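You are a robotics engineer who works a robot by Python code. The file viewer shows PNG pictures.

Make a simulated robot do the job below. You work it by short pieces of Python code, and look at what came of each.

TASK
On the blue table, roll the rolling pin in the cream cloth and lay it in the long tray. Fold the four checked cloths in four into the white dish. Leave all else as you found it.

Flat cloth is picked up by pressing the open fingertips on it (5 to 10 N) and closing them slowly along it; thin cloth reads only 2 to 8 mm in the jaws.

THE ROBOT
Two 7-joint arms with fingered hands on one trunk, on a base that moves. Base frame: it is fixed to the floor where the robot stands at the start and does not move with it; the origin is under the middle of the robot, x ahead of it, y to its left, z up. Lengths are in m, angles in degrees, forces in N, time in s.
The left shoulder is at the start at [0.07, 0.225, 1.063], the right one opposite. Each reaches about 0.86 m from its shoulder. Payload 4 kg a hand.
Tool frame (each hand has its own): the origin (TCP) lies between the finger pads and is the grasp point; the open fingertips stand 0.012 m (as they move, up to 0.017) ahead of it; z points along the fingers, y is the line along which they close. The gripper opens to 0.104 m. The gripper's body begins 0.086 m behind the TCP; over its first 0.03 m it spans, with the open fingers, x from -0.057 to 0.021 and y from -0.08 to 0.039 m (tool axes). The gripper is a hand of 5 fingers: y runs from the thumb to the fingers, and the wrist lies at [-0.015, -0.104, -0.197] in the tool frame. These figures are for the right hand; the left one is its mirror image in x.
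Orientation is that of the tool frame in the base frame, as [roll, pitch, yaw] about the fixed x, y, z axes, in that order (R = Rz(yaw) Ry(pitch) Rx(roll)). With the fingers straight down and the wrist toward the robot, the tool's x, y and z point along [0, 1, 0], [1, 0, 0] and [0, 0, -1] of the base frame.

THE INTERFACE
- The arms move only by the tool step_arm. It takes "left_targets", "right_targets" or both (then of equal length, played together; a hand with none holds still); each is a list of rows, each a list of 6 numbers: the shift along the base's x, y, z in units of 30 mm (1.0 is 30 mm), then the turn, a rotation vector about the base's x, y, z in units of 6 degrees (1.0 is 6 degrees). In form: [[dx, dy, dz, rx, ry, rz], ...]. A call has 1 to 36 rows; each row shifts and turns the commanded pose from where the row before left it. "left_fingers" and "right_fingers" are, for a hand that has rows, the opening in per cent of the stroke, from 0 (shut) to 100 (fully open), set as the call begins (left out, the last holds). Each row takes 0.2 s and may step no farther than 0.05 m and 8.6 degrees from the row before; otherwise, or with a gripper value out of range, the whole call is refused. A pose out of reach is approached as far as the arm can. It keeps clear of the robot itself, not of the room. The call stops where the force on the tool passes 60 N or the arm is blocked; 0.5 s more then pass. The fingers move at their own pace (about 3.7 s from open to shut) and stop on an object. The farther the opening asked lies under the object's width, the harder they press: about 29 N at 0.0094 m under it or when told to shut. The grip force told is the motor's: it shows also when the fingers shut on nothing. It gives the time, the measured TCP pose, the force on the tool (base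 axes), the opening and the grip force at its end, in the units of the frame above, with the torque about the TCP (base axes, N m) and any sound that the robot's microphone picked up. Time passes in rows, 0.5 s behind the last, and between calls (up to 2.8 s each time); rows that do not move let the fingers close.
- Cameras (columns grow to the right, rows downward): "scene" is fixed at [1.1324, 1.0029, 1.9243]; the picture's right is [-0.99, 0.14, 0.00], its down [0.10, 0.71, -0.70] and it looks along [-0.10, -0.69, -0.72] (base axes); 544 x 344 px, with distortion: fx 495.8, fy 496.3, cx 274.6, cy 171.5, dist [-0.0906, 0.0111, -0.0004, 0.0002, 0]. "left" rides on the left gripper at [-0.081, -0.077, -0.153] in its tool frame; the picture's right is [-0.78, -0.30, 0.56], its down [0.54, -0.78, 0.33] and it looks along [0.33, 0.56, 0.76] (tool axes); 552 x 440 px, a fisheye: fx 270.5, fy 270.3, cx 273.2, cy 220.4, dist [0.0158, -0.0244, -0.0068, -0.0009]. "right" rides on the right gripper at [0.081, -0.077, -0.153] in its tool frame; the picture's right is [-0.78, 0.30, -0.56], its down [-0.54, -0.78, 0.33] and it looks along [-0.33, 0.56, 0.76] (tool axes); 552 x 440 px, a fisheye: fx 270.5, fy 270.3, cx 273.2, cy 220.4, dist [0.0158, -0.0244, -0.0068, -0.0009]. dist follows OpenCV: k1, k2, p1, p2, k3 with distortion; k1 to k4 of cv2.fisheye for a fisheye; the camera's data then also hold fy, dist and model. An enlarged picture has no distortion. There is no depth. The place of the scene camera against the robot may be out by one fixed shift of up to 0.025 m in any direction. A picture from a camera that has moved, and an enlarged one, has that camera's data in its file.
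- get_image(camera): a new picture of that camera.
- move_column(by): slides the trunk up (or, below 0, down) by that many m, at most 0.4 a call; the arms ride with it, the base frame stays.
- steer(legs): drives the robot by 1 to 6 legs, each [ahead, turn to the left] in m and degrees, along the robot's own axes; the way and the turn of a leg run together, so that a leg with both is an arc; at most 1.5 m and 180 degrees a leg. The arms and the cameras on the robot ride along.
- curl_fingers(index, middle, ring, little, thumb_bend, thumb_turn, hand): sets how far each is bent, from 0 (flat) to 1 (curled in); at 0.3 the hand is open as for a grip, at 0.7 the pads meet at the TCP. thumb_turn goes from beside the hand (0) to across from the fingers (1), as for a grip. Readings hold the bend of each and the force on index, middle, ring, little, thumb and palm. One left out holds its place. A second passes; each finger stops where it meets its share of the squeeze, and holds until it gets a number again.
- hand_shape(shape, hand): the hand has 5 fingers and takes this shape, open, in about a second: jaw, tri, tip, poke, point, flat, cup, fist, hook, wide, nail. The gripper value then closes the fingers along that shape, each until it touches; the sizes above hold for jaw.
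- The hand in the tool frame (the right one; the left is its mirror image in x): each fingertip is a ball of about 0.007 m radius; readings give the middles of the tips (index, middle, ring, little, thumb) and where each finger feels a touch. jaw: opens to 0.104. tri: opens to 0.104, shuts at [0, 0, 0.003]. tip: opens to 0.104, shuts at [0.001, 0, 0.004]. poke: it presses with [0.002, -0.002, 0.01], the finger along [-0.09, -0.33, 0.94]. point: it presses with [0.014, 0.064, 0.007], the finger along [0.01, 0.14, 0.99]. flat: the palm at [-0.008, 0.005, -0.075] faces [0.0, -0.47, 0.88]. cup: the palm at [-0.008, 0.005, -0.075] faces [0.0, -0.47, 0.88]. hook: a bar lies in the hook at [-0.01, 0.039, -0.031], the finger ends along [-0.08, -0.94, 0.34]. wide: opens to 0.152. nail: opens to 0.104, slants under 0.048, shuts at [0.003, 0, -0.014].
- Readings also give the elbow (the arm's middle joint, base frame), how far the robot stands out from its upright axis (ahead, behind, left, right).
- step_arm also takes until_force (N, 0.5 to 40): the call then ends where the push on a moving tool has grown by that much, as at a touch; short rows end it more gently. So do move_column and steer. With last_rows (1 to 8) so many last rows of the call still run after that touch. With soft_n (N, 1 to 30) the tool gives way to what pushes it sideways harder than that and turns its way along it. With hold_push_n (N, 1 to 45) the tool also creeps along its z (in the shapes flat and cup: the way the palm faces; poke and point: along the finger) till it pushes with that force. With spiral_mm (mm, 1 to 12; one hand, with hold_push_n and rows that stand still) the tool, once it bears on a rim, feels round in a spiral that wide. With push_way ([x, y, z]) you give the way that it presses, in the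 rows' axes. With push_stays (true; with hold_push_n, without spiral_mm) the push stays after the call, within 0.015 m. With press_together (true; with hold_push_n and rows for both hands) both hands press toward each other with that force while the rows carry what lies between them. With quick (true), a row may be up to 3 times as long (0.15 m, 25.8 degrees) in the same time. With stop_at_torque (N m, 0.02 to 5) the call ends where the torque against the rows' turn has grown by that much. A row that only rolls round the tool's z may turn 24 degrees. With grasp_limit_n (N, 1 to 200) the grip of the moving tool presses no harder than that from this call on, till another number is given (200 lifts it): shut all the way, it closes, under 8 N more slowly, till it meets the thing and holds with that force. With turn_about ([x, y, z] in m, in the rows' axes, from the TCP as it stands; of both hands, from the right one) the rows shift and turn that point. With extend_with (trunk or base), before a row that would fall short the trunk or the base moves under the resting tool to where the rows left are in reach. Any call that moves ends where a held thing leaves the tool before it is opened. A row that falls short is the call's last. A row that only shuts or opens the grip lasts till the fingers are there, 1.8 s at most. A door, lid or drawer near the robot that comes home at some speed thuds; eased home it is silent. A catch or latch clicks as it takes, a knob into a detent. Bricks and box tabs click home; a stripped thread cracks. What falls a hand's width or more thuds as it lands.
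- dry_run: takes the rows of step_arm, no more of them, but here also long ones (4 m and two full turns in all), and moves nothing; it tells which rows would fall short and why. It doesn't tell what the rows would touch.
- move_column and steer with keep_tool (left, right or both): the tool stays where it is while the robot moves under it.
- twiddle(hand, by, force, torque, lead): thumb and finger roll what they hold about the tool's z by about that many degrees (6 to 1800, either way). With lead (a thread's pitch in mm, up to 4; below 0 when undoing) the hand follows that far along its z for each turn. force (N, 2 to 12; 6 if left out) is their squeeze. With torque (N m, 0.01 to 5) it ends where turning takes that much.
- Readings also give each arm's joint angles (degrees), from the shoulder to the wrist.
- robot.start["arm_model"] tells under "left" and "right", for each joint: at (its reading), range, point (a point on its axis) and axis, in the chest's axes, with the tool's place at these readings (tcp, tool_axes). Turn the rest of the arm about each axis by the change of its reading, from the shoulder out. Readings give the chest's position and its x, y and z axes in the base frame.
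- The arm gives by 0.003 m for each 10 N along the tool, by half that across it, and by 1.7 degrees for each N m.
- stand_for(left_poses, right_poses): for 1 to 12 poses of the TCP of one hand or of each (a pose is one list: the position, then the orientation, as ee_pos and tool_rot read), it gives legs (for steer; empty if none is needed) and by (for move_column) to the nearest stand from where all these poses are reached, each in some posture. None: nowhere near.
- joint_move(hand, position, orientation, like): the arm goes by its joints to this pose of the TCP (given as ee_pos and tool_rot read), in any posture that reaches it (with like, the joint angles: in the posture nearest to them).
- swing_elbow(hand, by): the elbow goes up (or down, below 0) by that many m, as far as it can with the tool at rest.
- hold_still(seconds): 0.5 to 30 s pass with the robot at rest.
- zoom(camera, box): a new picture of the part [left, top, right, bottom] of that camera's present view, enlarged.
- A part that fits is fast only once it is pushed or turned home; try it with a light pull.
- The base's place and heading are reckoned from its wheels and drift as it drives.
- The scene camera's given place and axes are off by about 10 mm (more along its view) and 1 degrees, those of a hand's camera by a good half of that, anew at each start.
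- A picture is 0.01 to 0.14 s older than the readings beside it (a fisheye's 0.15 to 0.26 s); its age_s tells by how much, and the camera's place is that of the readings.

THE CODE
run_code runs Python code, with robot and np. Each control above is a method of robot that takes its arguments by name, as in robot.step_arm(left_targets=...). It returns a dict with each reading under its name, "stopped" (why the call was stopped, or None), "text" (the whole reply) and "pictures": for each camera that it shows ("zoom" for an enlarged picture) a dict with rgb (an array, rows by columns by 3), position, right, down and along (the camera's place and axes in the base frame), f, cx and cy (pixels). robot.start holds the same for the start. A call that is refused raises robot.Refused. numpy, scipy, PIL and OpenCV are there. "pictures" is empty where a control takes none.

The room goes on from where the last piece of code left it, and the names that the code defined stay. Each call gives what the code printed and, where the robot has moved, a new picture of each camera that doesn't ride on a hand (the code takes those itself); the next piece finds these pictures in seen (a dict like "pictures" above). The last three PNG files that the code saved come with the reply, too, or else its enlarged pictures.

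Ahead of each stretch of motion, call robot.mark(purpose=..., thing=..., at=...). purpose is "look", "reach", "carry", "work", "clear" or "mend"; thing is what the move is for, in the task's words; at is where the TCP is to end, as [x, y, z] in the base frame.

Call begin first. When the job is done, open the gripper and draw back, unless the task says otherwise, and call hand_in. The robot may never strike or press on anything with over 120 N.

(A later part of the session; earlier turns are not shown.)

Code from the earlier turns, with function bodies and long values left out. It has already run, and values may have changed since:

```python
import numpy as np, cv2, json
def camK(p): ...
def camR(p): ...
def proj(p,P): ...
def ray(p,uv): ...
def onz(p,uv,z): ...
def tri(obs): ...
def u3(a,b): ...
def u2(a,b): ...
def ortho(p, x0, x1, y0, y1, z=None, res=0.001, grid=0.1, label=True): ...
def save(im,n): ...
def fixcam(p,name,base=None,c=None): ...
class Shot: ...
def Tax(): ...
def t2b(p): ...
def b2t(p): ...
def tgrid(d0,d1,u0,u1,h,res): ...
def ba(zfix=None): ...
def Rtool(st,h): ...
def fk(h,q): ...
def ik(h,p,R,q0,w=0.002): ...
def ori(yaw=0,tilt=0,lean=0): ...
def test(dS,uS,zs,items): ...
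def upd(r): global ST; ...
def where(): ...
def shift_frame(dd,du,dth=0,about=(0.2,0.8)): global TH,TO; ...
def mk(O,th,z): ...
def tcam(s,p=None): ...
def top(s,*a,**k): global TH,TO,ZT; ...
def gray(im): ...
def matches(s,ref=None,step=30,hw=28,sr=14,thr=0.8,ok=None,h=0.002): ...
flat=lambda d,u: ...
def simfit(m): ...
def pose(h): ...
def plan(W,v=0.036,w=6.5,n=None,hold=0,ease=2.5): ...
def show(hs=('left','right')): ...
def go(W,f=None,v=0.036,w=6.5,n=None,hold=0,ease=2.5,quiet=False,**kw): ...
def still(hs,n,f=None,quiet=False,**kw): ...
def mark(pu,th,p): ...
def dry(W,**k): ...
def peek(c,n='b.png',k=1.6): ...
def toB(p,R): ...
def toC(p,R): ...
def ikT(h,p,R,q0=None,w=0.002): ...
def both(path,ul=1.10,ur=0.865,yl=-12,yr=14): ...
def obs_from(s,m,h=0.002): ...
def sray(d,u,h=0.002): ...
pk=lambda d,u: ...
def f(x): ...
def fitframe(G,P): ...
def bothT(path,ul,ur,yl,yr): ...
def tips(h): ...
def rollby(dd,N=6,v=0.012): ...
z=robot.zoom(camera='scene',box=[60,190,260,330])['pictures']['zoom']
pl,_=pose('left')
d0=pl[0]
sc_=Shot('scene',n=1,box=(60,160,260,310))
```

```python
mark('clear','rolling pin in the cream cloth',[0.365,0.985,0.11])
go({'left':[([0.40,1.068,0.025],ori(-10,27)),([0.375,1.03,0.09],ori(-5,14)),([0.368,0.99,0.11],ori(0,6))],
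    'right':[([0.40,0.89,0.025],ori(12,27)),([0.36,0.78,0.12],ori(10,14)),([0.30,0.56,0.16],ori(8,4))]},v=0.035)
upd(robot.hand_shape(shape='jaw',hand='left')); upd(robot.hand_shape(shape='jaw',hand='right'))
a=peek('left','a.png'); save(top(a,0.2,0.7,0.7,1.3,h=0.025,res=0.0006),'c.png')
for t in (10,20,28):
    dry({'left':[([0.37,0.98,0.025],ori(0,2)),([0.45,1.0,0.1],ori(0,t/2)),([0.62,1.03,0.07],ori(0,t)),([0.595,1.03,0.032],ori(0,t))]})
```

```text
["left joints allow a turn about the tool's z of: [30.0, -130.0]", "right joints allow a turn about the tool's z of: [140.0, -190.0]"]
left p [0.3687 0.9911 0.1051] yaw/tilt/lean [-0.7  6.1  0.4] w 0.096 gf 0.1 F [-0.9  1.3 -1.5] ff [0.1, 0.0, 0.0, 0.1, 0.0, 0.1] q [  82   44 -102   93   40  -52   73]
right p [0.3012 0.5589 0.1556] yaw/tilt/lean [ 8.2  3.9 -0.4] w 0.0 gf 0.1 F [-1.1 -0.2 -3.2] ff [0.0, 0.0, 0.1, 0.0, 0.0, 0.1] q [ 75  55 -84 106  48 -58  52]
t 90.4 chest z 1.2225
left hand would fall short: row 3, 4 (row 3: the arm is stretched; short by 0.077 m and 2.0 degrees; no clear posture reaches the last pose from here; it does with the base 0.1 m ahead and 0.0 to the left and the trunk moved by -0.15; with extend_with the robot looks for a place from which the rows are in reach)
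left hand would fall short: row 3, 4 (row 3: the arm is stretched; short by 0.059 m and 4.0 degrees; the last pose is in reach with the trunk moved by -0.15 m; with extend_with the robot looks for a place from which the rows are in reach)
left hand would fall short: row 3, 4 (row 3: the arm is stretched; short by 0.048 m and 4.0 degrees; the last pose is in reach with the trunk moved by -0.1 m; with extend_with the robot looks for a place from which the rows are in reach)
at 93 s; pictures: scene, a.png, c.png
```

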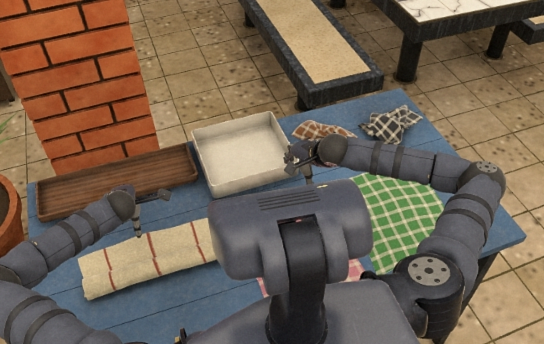

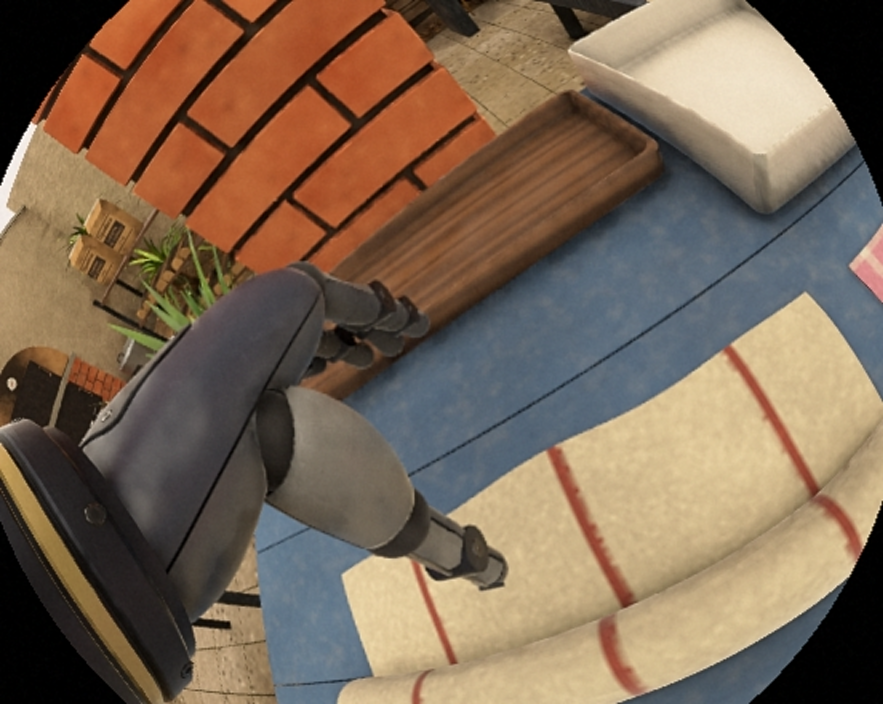

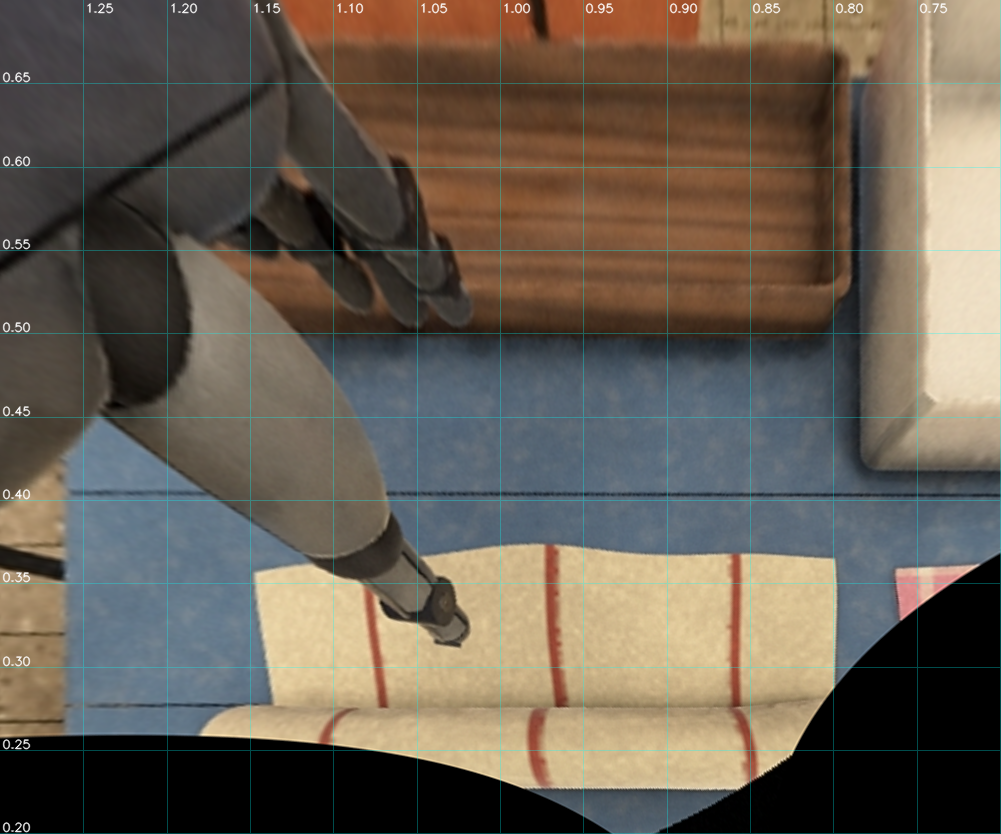

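```python
mark('mend','rolling pin in the cream cloth',[0.183,1.07,-0.018])
upd(robot.hand_shape(shape='flat',hand='right')); upd(robot.hand_shape(shape='flat',hand='left'))
go({'left':[([0.27,1.04,0.07],ori(-6,18)),([0.19,1.07,0.015],ori(-10,28)),([0.184,1.07,-0.010],ori(-10,28))],
    'right':[([0.24,0.76,0.09],ori(10,18)),([0.19,0.885,0.015],ori(12,28)),([0.184,0.887,-0.010],ori(12,28))]},v=0.035,quiet=True)
sc_=Shot('scene',n=1,box=(60,170,260,320))
save(top(sc_,0.1,0.55,0.7,1.3,h=0.024,res=0.0006),'c.png'); show(); print(tips('left'),tips('right'))
```

```text
["left joints allow a turn about the tool's z of: [40.0, -150.0]", "right joints allow a turn about the tool's z of: [60.0, -160.0]"]
left p [ 0.1836  1.0697 -0.0105] yaw/tilt/lean [-9.7 28.1 -0.1] w 0.0 gf 0.0 F [ 0.7 -0.1  1.8] ff [0.0, 0.0, 0.1, 0.0, 0.1, 0.0] q [  47   69 -105  114  -46  -49  122]
right p [ 0.1837  0.8871 -0.0103] yaw/tilt/lean [12.1 27.7 -0.3] w 0.0 gf 0.1 F [-0.6 -1.   0. ] ff [0.1, 0.0, 0.1, 0.1, 0.0, 0.0] q [  46    9 -102   95  -22  -78   97]
t 98.2 chest z 1.2228
[[0.2526 1.0468 0.0517]
 [0.2682 1.0665 0.0567]
 [0.2628 1.0889 0.0568]
 [0.241  1.1154 0.0532]
 [0.2035 1.0258 0.0581]] [[0.2534 0.9145 0.0556]
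 [0.2684 0.8948 0.0562]
 [0.2645 0.871  0.0559]
 [0.2431 0.8445 0.0581]
 [0.2029 0.9324 0.0568]]
at 98 s; pictures: scene, c.png
```

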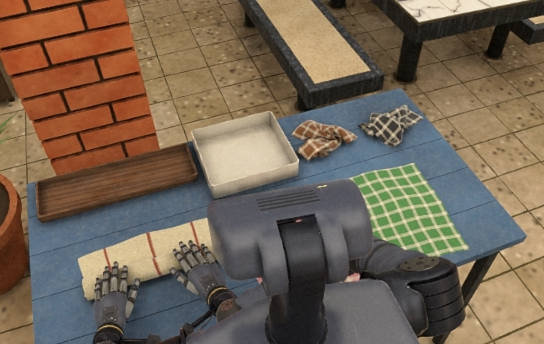

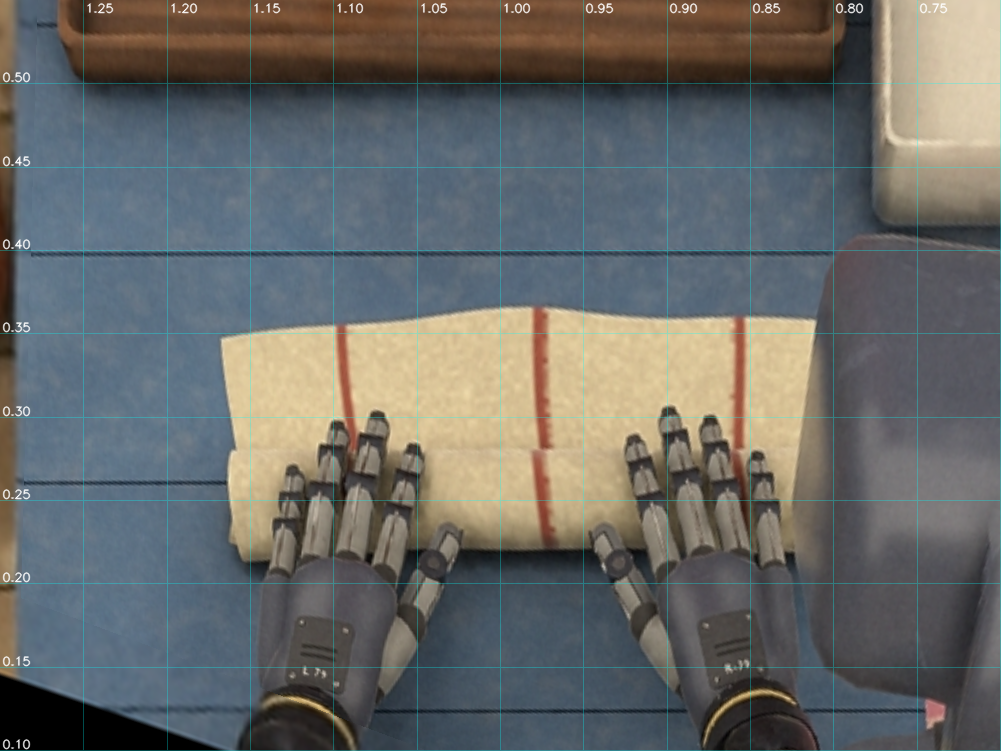

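```python
mark('work','rolling pin in the cream cloth',[0.414,1.07,-0.014])
go({'left':[([0.184,1.07,-0.0185],ori(-10,28))],'right':[([0.184,0.887,-0.021],ori(12,28))]},n=3,hold=2,hold_push_n=5)
rollby(0.232,N=5)
sc_=Shot('scene',n=1,box=(60,160,260,310))
save(top(sc_,0.1,0.55,0.7,1.3,h=0.024,res=0.0006),'c.png')
a=peek('left','a.png')
```

```text
["left joints allow a turn about the tool's z of: [50.0, -150.0]", "right joints allow a turn about the tool's z of: [60.0, -160.0]"]
left p [ 0.1836  1.0702 -0.0174] yaw/tilt/lean [-9.7 28.1 -0.1] w 0.0 gf 0.0 F [0.5 0.2 2.6] ff [0.0, 0.1, 0.1, 0.1, 0.0, 0.1] q [  46   68 -105  112  -47  -49  123]
right p [ 0.184   0.8872 -0.0217] yaw/tilt/lean [11.8 28.7  0.3] w 0.0 gf 0.1 F [-0.4 -0.8  3.1] ff [0.0, 0.0, 0.0, 0.0, 0.1, 0.0] q [  45    8 -103   92  -25  -77   99]
t 99.8 chest z 1.2228
["left joints allow a turn about the tool's z of: [90.0, -150.0]", "right joints allow a turn about the tool's z of: [20.0, -60.0]"]
left p [ 0.4168  1.0703 -0.013 ] yaw/tilt/lean [-10.1  27.4   0. ] w 0.096 gf 0.0 F [-0.1 -1.7  6.4] ff [0.0, 0.0, 0.1, 0.0, 0.1, 0.1] q [ 57  45 -94  69 -31 -19 117]
right p [ 0.4158  0.8869 -0.0153] yaw/tilt/lean [12.1 27.3  0.1] w 0.0 gf 0.0 F [-2.3 -2.4  4.8] ff [0.0, 0.0, 0.0, 0.0, 0.0, 0.1] q [ 56  -7 -90  40 -14 -36  93]
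t 104.5 chest z 1.2229
at 104 s; pictures: scene, c.png, a.png
```

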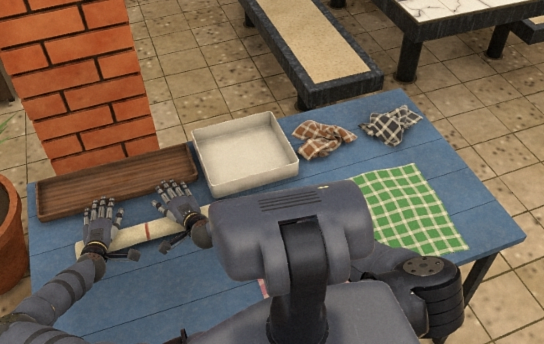

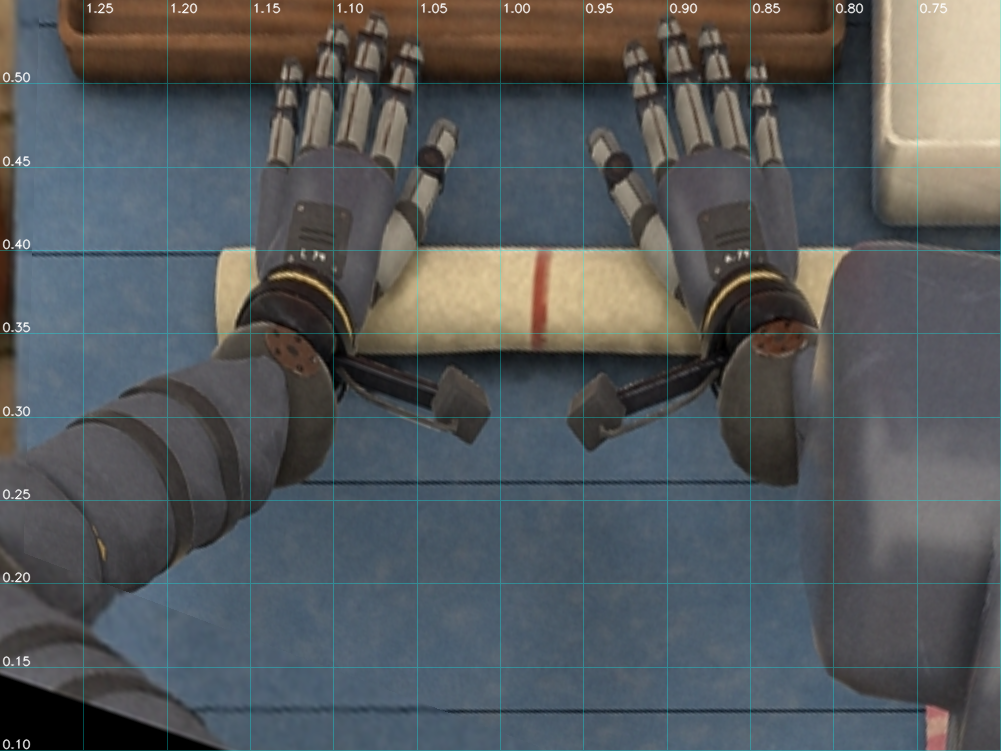

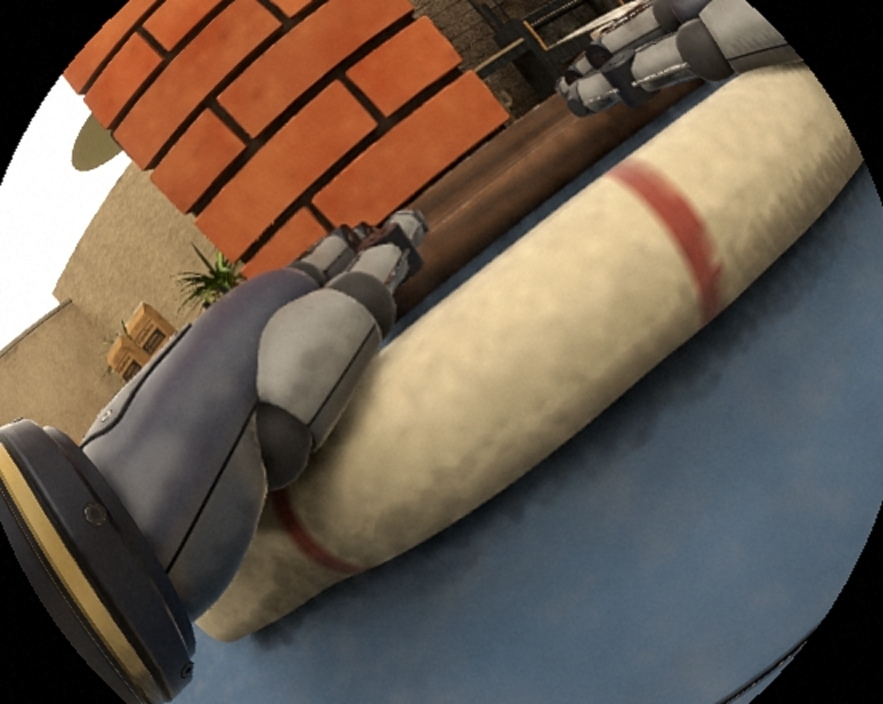

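```python
mark('reach','rolling pin in the cream cloth',[0.371,0.99,0.025])
go({'left':[([0.416,1.07,0.02],ori(-10,27)),([0.385,1.03,0.085],ori(-4,18)),([0.36,0.995,0.095],ori(0,14))]},v=0.03)
upd(robot.hand_shape(shape='jaw',hand='left'))
dry({'left':[([0.371,0.99,0.026],ori(0,14))]}); show()
a=peek('left','a.png'); save(top(a,0.2,0.7,0.7,1.3,h=0.025,res=0.0006),'c.png')
```

```text
["left joints allow a turn about the tool's z of: [50.0, -140.0]"]
left p [0.3589 0.995  0.0914] yaw/tilt/lean [-0.1 14.3  0.5] w 0.096 gf 0.0 F [0.  0.7 0.5] ff [0.0, 0.1, 0.0, 0.0, 0.1, 0.0] q [  87   44 -116   99   22  -50   95]
t 106.7 chest z 1.2233
every row is in reach
left p [0.359  0.9949 0.0915] yaw/tilt/lean [-0.1 14.3  0.6] w 0.0975 gf 0.0 F [-0.5  0.8  0.6] ff [0.1, 0.1, 0.0, 0.0, 0.0, 0.0] q [  87   44 -116   99   22  -50   95]
right p [ 0.4165  0.8869 -0.0155] yaw/tilt/lean [12.  27.2 -0. ] w 0.0 gf 0.1 F [-0.3 -2.   7.9] ff [0.1, 0.0, 0.0, 0.0, 0.0, 0.0] q [ 56  -7 -90  40 -14 -36  93]
t 107.6 chest z 1.2234
at 108 s; pictures: scene, a.png, c.png
```

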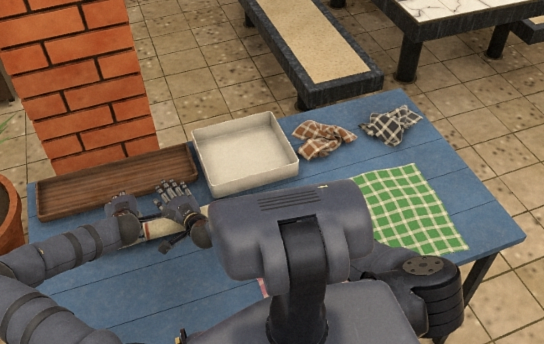

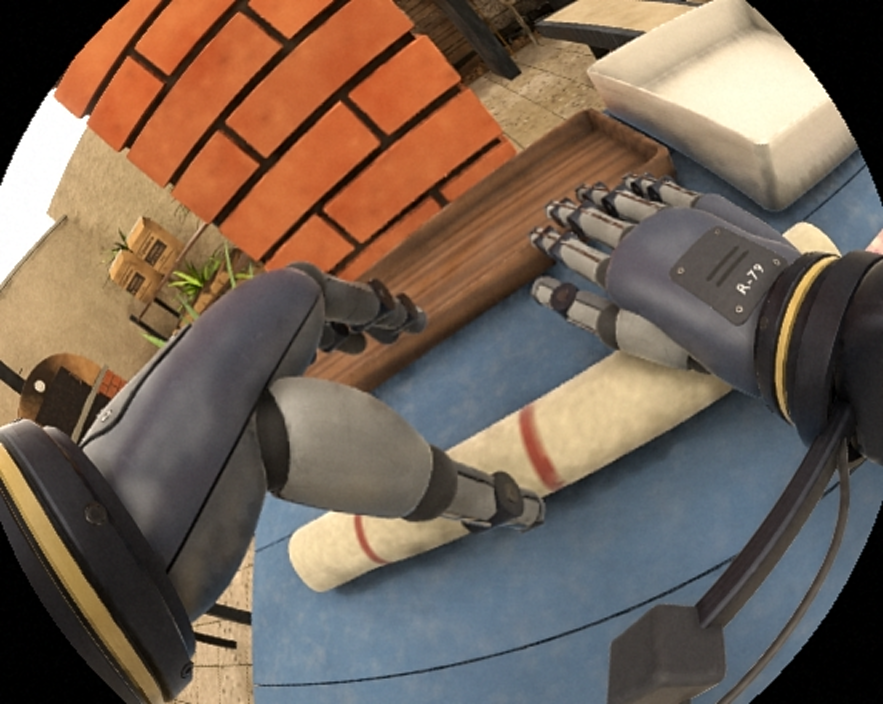

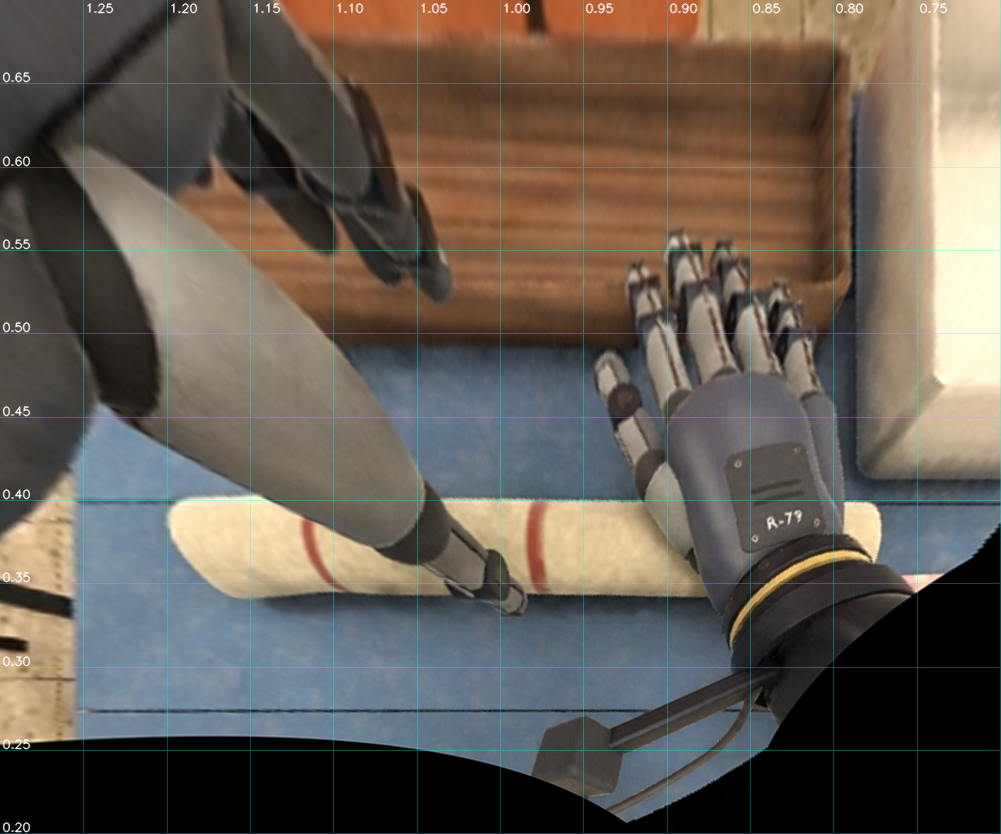

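```python
go({'left':[([0.368,0.988,0.055],ori(0,14)),([0.371,0.986,0.0255],ori(0,14))]},v=0.016,f={'left':70},quiet=True)
still(['left'],7,f={'left':25},grasp_limit_n=20)
print(tips('left'))
a=peek('left','a.png')
dry({'right':[([0.41,0.87,0.015],ori(12,27)),([0.33,0.72,0.08],ori(10,20)),([0.22,0.54,0.13],ori(8,6))]})
for dx,dz in((0,0),(0.06,0),(0.06,0.1),(0.08,0),(0.08,0.05)):
    print(dx,dz,ikT('left',[0.61-dx,1.03,0.07+dz],ori(0,14)),ikT('left',[0.575-dx,1.03,0.032+dz],ori(0,14)))
```

```text
["left joints allow a turn about the tool's z of: [130.0, -140.0]"]
["left joints allow a turn about the tool's z of: [130.0, -140.0]"]
left p [0.3711 0.9858 0.0272] yaw/tilt/lean [-0.1 13.9 -0.3] w 0.0352 gf 20.2 F [ 0.7 -0.3  2.4] ff [0.4, 0.1, 0.0, 0.1, 0.4, 0.0] q [  79   39 -116   88   16  -45  100]
t 112.5 chest z 1.2234
[[0.3957 0.9798 0.0283]
 [0.3951 0.9972 0.0288]
 [0.3942 1.0127 0.0329]
 [0.387  1.0294 0.0429]
 [0.3392 0.985  0.0166]]
every row is in reach
0 0 (array([ 73.,   7., -99.,   7.,  89., -16.,  11.]), np.float64(0.0423), np.float64(5.8), array([0.11, 1.03, 0.32])) (array([ 70.,   7., -93.,   7.,  85., -15.,  10.]), np.float64(0.0254), np.float64(3.4), array([0.1 , 1.03, 0.31]))
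0.06 0 (array([ 68.,  12., -58.,  20.,  46., -28.,  15.]), np.float64(0.0), np.float64(0.0), array([0.1 , 1.06, 0.31])) (array([ 58.,  20., -57.,  39.,  33., -31.,  30.]), np.float64(0.0), np.float64(0.0), array([0.07, 1.11, 0.27]))
0.06 0.1 (array([ 72.,  21., -58.,  40.,  42., -44.,  23.]), np.float64(0.0), np.float64(0.0), array([0.1 , 1.11, 0.33])) (array([ 63.,  26., -56.,  54.,  35., -46.,  31.]), np.float64(0.0), np.float64(0.0), array([0.07, 1.14, 0.3 ]))
0.08 0 (array([ 62.,  20., -57.,  38.,  36., -34.,  27.]), np.float64(0.0), np.float64(0.0), array([0.08, 1.11, 0.29])) (array([ 54.,  24., -55.,  50.,  27., -36.,  35.]), np.float64(0.0), np.float64(0.0), array([0.05, 1.13, 0.25]))
0.08 0.05 (array([ 65.,  23., -57.,  46.,  37., -42.,  28.]), np.float64(0.0), np.float64(0.0), array([0.08, 1.13, 0.3 ])) (array([ 57.,  27., -54.,  57.,  29., -43.,  35.]), np.float64(0.0), np.float64(0.0), array([0.05, 1.15, 0.27]))
at 113 s; pictures: scene, a.png
```

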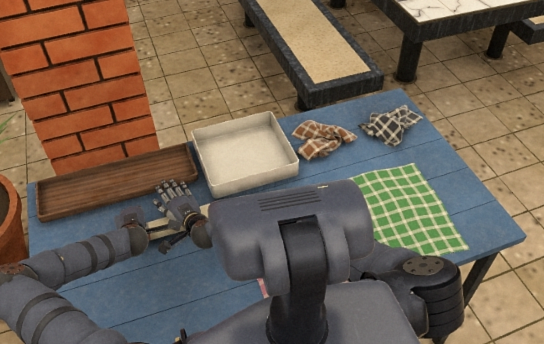

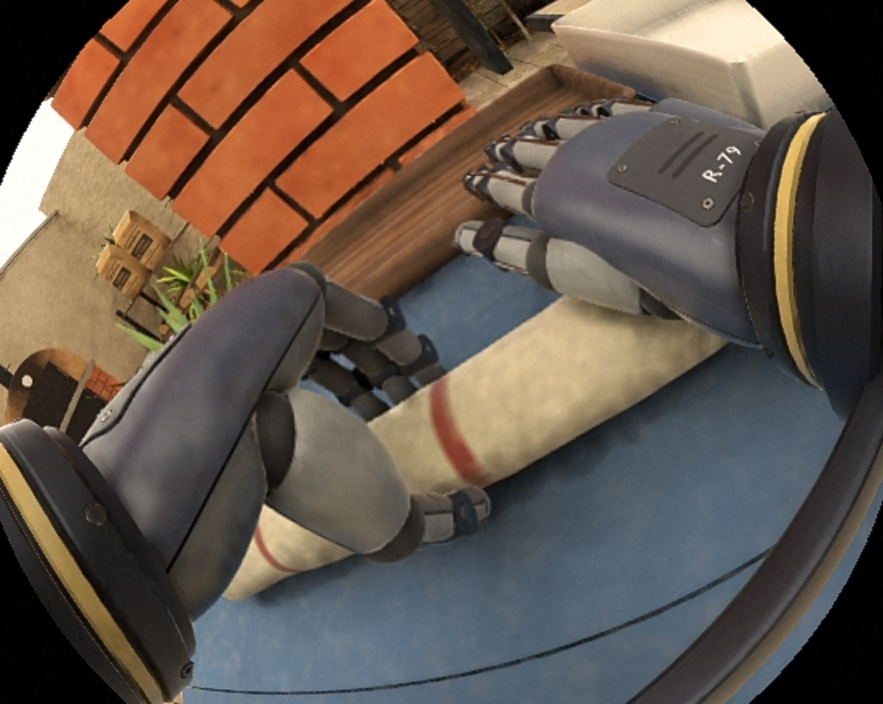

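```python
mark('clear','rolling pin in the cream cloth',[0.16,0.54,0.13])
W={'right':[([0.412,0.882,0.002],ori(12,27)),([0.35,0.83,0.012],ori(12,27)),([0.24,0.68,0.07],ori(10,18)),([0.12,0.52,0.13],ori(8,4))]}
dry(W); go(W,v=0.03)
upd(robot.hand_shape(shape='jaw',hand='right'))
mark('carry','rolling pin in the cream cloth',[0.575,1.03,0.033])
go({'left':[([0.374,0.988,0.06],ori(0,14)),([0.43,1.015,0.11],ori(0,14)),([0.50,1.032,0.11],ori(0,14))]},v=0.025)
r=upd(robot.steer(legs=[[0.07,0]])); print(where()); show()
a=peek('left','a.png'); b=peek('right','b.png')
print(simfit(matches(b,ok=flat,step=40,h=0.0015)))
```

```text
every row is in reach
["right joints allow a turn about the tool's z of: [100.0, -230.0]"]
right p [0.1205 0.5197 0.1268] yaw/tilt/lean [8.1 4.2 0.1] w 0.0 gf 0.2 F [ 0.1 -0.6 -1. ] ff [0.1, 0.0, 0.1, 0.1, 0.0, 0.0] q [ 62  82 -87 139  30 -54  66]
t 117.4 chest z 1.224
["left joints allow a turn about the tool's z of: [10.0, -70.0]"]
left p [0.5006 1.0324 0.108 ] yaw/tilt/lean [-0.1 13.8  0.1] w 0.0321 gf 19.4 F [-0.8 -0.8 -4.7] ff [0.8, 0.0, 0.0, 0.0, 0.4, 0.0] q [  90   29 -121   59   53  -26   69]
t 120.8 chest z 1.2234
(np.float64(-0.21262786632721095), np.float64(0.7957390004877973), np.float64(-1.9737542344167878))
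left p [0.573  1.0295 0.1067] yaw/tilt/lean [-0.1 13.8  0.1] w 0.0317 gf 18.3 F [ 0.1 -0.4 -3.7] ff [0.5, 0.1, 0.1, 0.0, 0.4, 0.0] q [  90   29 -121   59   52  -26   70]
right p [0.1934 0.5176 0.1256] yaw/tilt/lean [8.  4.  0.1] w 0.1009 gf 0.1 F [-0.2 -2.  -1.2] ff [0.0, 0.0, 0.0, 0.1, 0.0, 0.0] q [ 62  82 -87 139  30 -54  66]
t 123.7 chest z 1.2234
{'n': 77, 'c': (np.float64(0.215), np.float64(0.511)), 'd': (np.float64(-0.0024), np.float64(-0.0012)), 'rot': np.float64(-0.06), 'scale': np.float64(1.0007), 'rms': 0.0004}
at 124 s; pictures: scene, a.png, b.png
```

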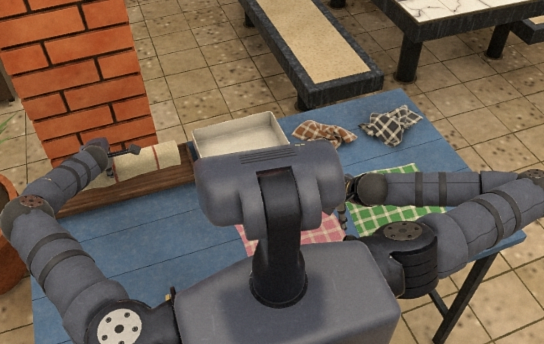

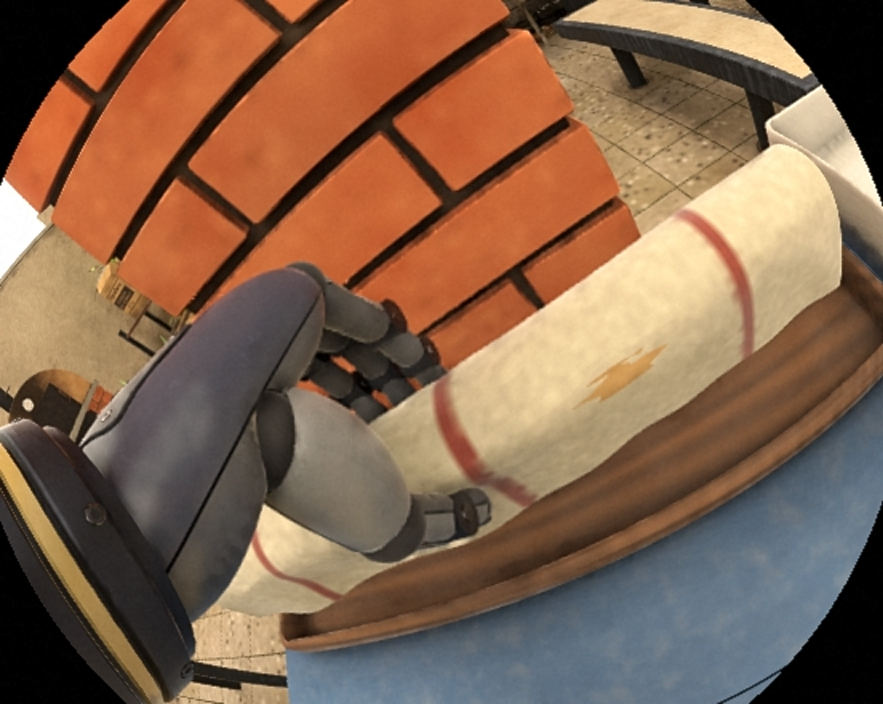

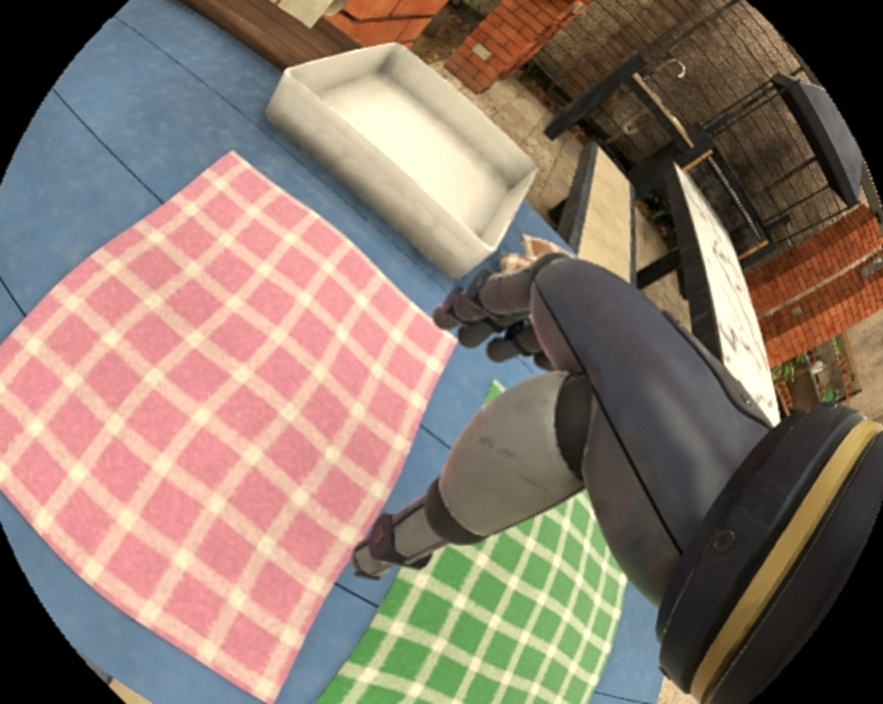

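```python
shift_frame(-0.0024,-0.0012,-0.06,about=(0.215,0.511))
W={'left':[([0.608,1.037,0.075],ori(0,14)),([0.606,1.037,0.056],ori(0,14)),([0.588,1.037,0.044],ori(0,13)),([0.574,1.037,0.039],ori(0,12))]}
dry(W); go(W,v=0.012)
go({'left':[([0.573,1.037,0.027],ori(0,12))]},v=0.004,ease=1,until_force=5)
print(tips('left'))
a=peek('left','a.png')
sc_=Shot('scene',n=1,box=(20,110,220,240))
save(top(sc_,0.4,0.8,0.7,1.3,h=0.028,res=0.0006),'c.png')
```

```text
every row is in reach
["left joints allow a turn about the tool's z of: [0.0, -60.0]"]
left p [0.5726 1.0367 0.0406] yaw/tilt/lean [-0.2 12.1  0.2] w 0.0317 gf 17.9 F [ 2.5 -0.1 -2.9] ff [0.6, 0.1, 0.1, 0.1, 0.3, 0.1] q [  81   25 -120   48   54  -21   66]
t 127.5 chest z 1.2234
STOPPED: stopped in row 4 (left hand): the force on the tool changed by as much as was asked; the commanded pose now lies on the row's line, as far along as the tool got
["left joints allow a turn about the tool's z of: [0.0, -60.0]", "stopped in row 4 (left hand): the force on the tool changed by as much as was asked; the commanded pose now lies on the row's line, as far along as the tool got"]
left p [0.5725 1.0375 0.0362] yaw/tilt/lean [-0.2 12.1  0.2] w 0.0317 gf 18.3 F [ 0.5  0.2 -0.9] ff [1.0, 0.0, 0.0, 0.0, 0.3, 0.0] q [  80   25 -119   47   55  -20   65]
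t 128.9 chest z 1.2234
[[0.5959 1.0309 0.0363]
 [0.5961 1.0493 0.0359]
 [0.594  1.0656 0.0415]
 [0.5866 1.08   0.0524]
 [0.5399 1.0362 0.0255]]
at 129 s; pictures: scene, a.png, c.png
```

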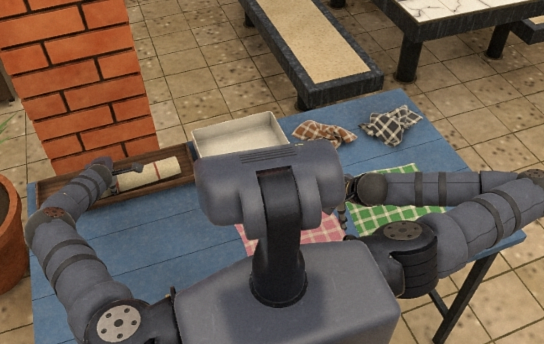

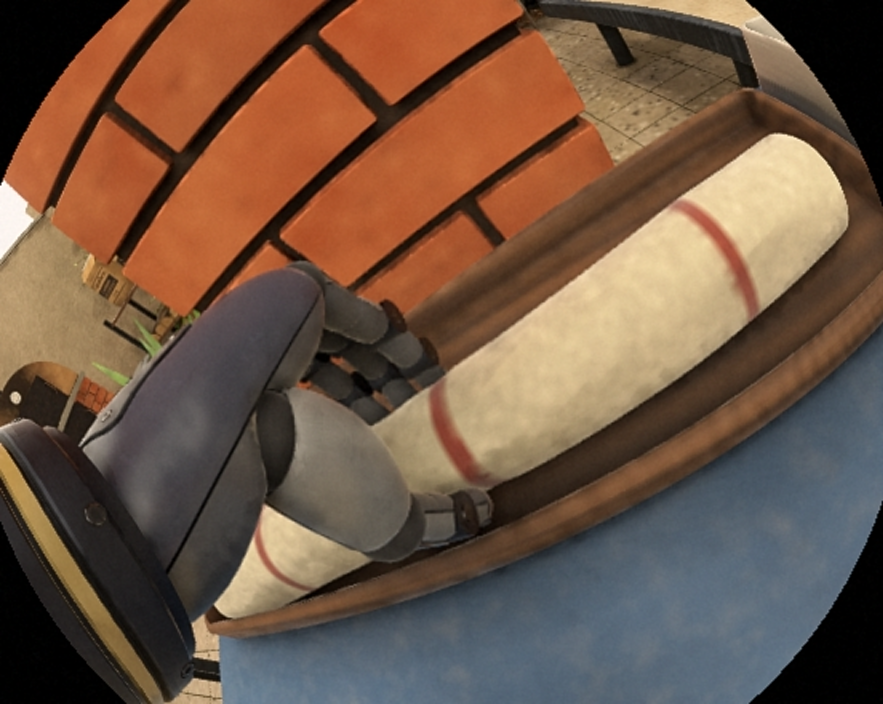

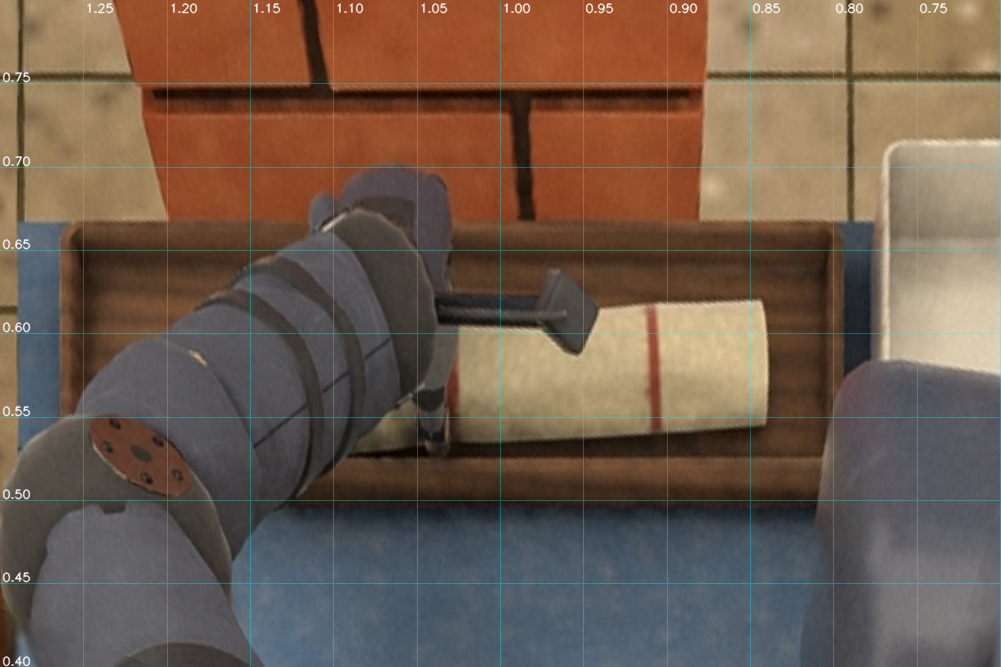

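```python
mark('clear','rolling pin in the cream cloth',[0.50,1.0,0.14])
go({'left':[([0.575,1.0375,0.036],ori(0,12))]},n=5,f={'left':45},grasp_limit_n=200)
print(tips('left'))
go({'left':[([0.574,1.037,0.055],ori(0,12)),([0.568,1.037,0.085],ori(0,12))]},v=0.008,f={'left':52},quiet=True)
go({'left':[([0.50,0.99,0.15],ori(-3,12))]},v=0.03)
a=peek('left','a.png')
sc_=Shot('scene',n=1,box=(20,110,220,240))
save(top(sc_,0.4,0.8,0.7,1.3,h=0.03,res=0.0006),'c.png')
```

```text
["left joints allow a turn about the tool's z of: [0.0, -60.0]"]
left p [0.5748 1.0369 0.036 ] yaw/tilt/lean [ 0.  11.9 -0.2] w 0.0477 gf 0.1 F [ 0.2  0.7 -0.4] ff [0.0, 0.0, 0.1, 0.0, 0.1, 0.0] q [  80   24 -119   45   57  -20   63]
t 131.1 chest z 1.2234
[[0.6052 1.0311 0.0379]
 [0.6063 1.0473 0.0389]
 [0.605  1.0645 0.043 ]
 [0.6042 1.0803 0.0552]
 [0.5449 1.0367 0.0267]]
["left joints allow a turn about the tool's z of: [10.0, -70.0]"]
["left joints allow a turn about the tool's z of: [20.0, -110.0]"]
left p [0.5    0.9894 0.1499] yaw/tilt/lean [-2.9 12.1  0.4] w 0.0532 gf 0.1 F [ 0.9  0.9 -0.7] ff [0.0, 0.1, 0.0, 0.0, 0.0, 0.0] q [  95   38 -116   84   44  -41   76]
t 135.0 chest z 1.2224
at 135 s; pictures: scene, a.png, c.png
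```

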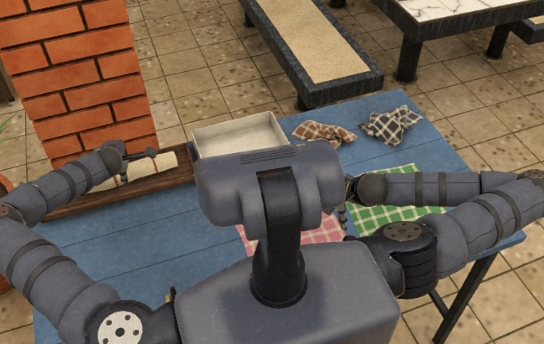

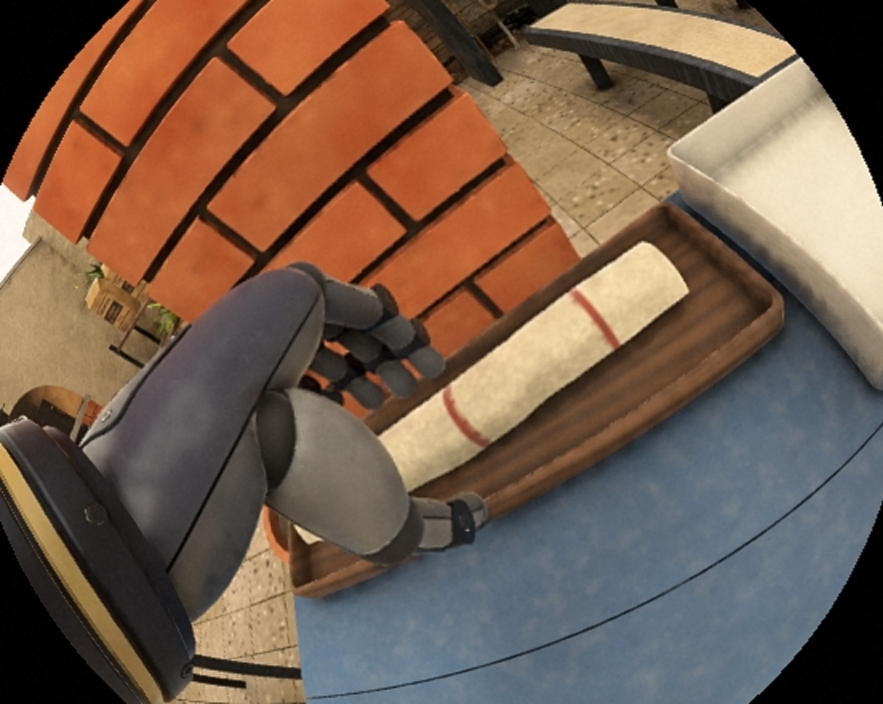

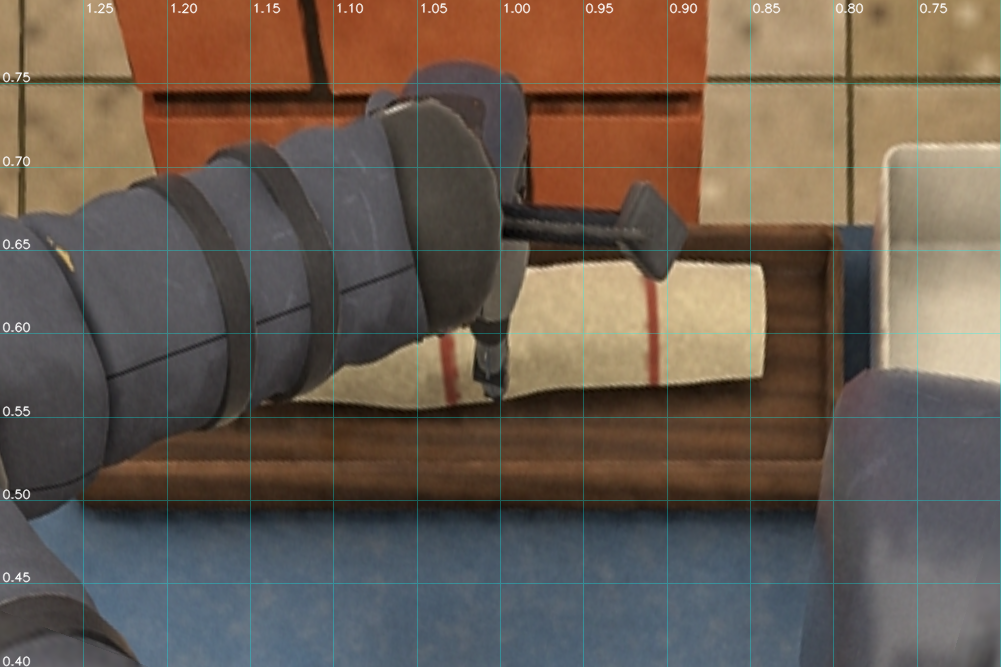

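```python
mark('reach','pink checked cloth',[0.065,0.72,0.012])
W={'left':[([0.19,1.04,0.17],ori(-12,4))],'right':[([0.19,0.79,0.17],ori(12,4))]}
dry(W); go(W,v=0.04,f={'left':22,'right':22})
sc_=Shot('scene',n=1,box=(20,110,220,240)); save(top(sc_,0.4,0.8,0.7,1.3,h=0.03,res=0.0006),'c.png')
r=upd(robot.steer(legs=[[0,-102],[0.27,0],[0.09,104]])); print(where()); show()
a=Shot('left',False); b=Shot('right',False)
save(np.vstack([top(a,-0.05,0.7,0,1.0,res=0.0012),top(b,-0.05,0.7,0,1.0,res=0.0012)]),'a.png')
```

```text
left hand would fall short: row 1 (row 1: joint 4 at its end (1 is at the shoulder); short by 0.01 m and 0.0 degrees; the last pose is in reach with the trunk moved by 0.05 m; with extend_with the robot looks for a place from which the rows are in reach)
['left hand out of reach, approached as far as the arm can: row 11 (row 11: joint 4 at its end (1 is at the shoulder); short by 0.009 m and 0.0 degrees)', "left joints allow a turn about the tool's z of: [240.0, 0.0]", "right joints allow a turn about the tool's z of: [70.0, -260.0]"]
left p [0.1998 1.0396 0.1683] yaw/tilt/lean [-11.7   4.1  -0.1] w 0.022 gf 0.0 F [ 0.3 -1.6  1.9] ff [0.0, 0.0, 0.1, 0.0, 0.1, 0.0] q [ 106   82 -124  144   38  -56   68]
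right p [0.1903 0.7897 0.17  ] yaw/tilt/lean [11.8  3.9  0.2] w 0.0243 gf 0.0 F [ 0.3 -1.6 -0.7] ff [0.1, 0.0, 0.1, 0.1, 0.0, 0.0] q [  68   23  -85  132   31 -100   86]
t 137.7 chest z 1.2239
(np.float64(-0.23848751516142852), np.float64(0.47626476333311357), np.float64(2.686245765583209))
left p [0.1509 0.7443 0.1693] yaw/tilt/lean [-7.5  4.1 -0.1] w 0.022 gf 0.1 F [ 0.5 -0.4  0.1] ff [0.1, 0.0, 0.1, 0.0, 0.0, 0.0] q [ 106   82 -124  144   38  -56   68]
right p [0.1594 0.4952 0.1702] yaw/tilt/lean [16.5  4.1  0.1] w 0.0243 gf 0.0 F [-1.3 -1.4 -0.8] ff [0.0, 0.0, 0.0, 0.0, 0.0, 0.1] q [  68   23  -85  132   31 -100   85]
t 148.4 chest z 1.2239
at 148 s; pictures: scene, c.png, a.png
```

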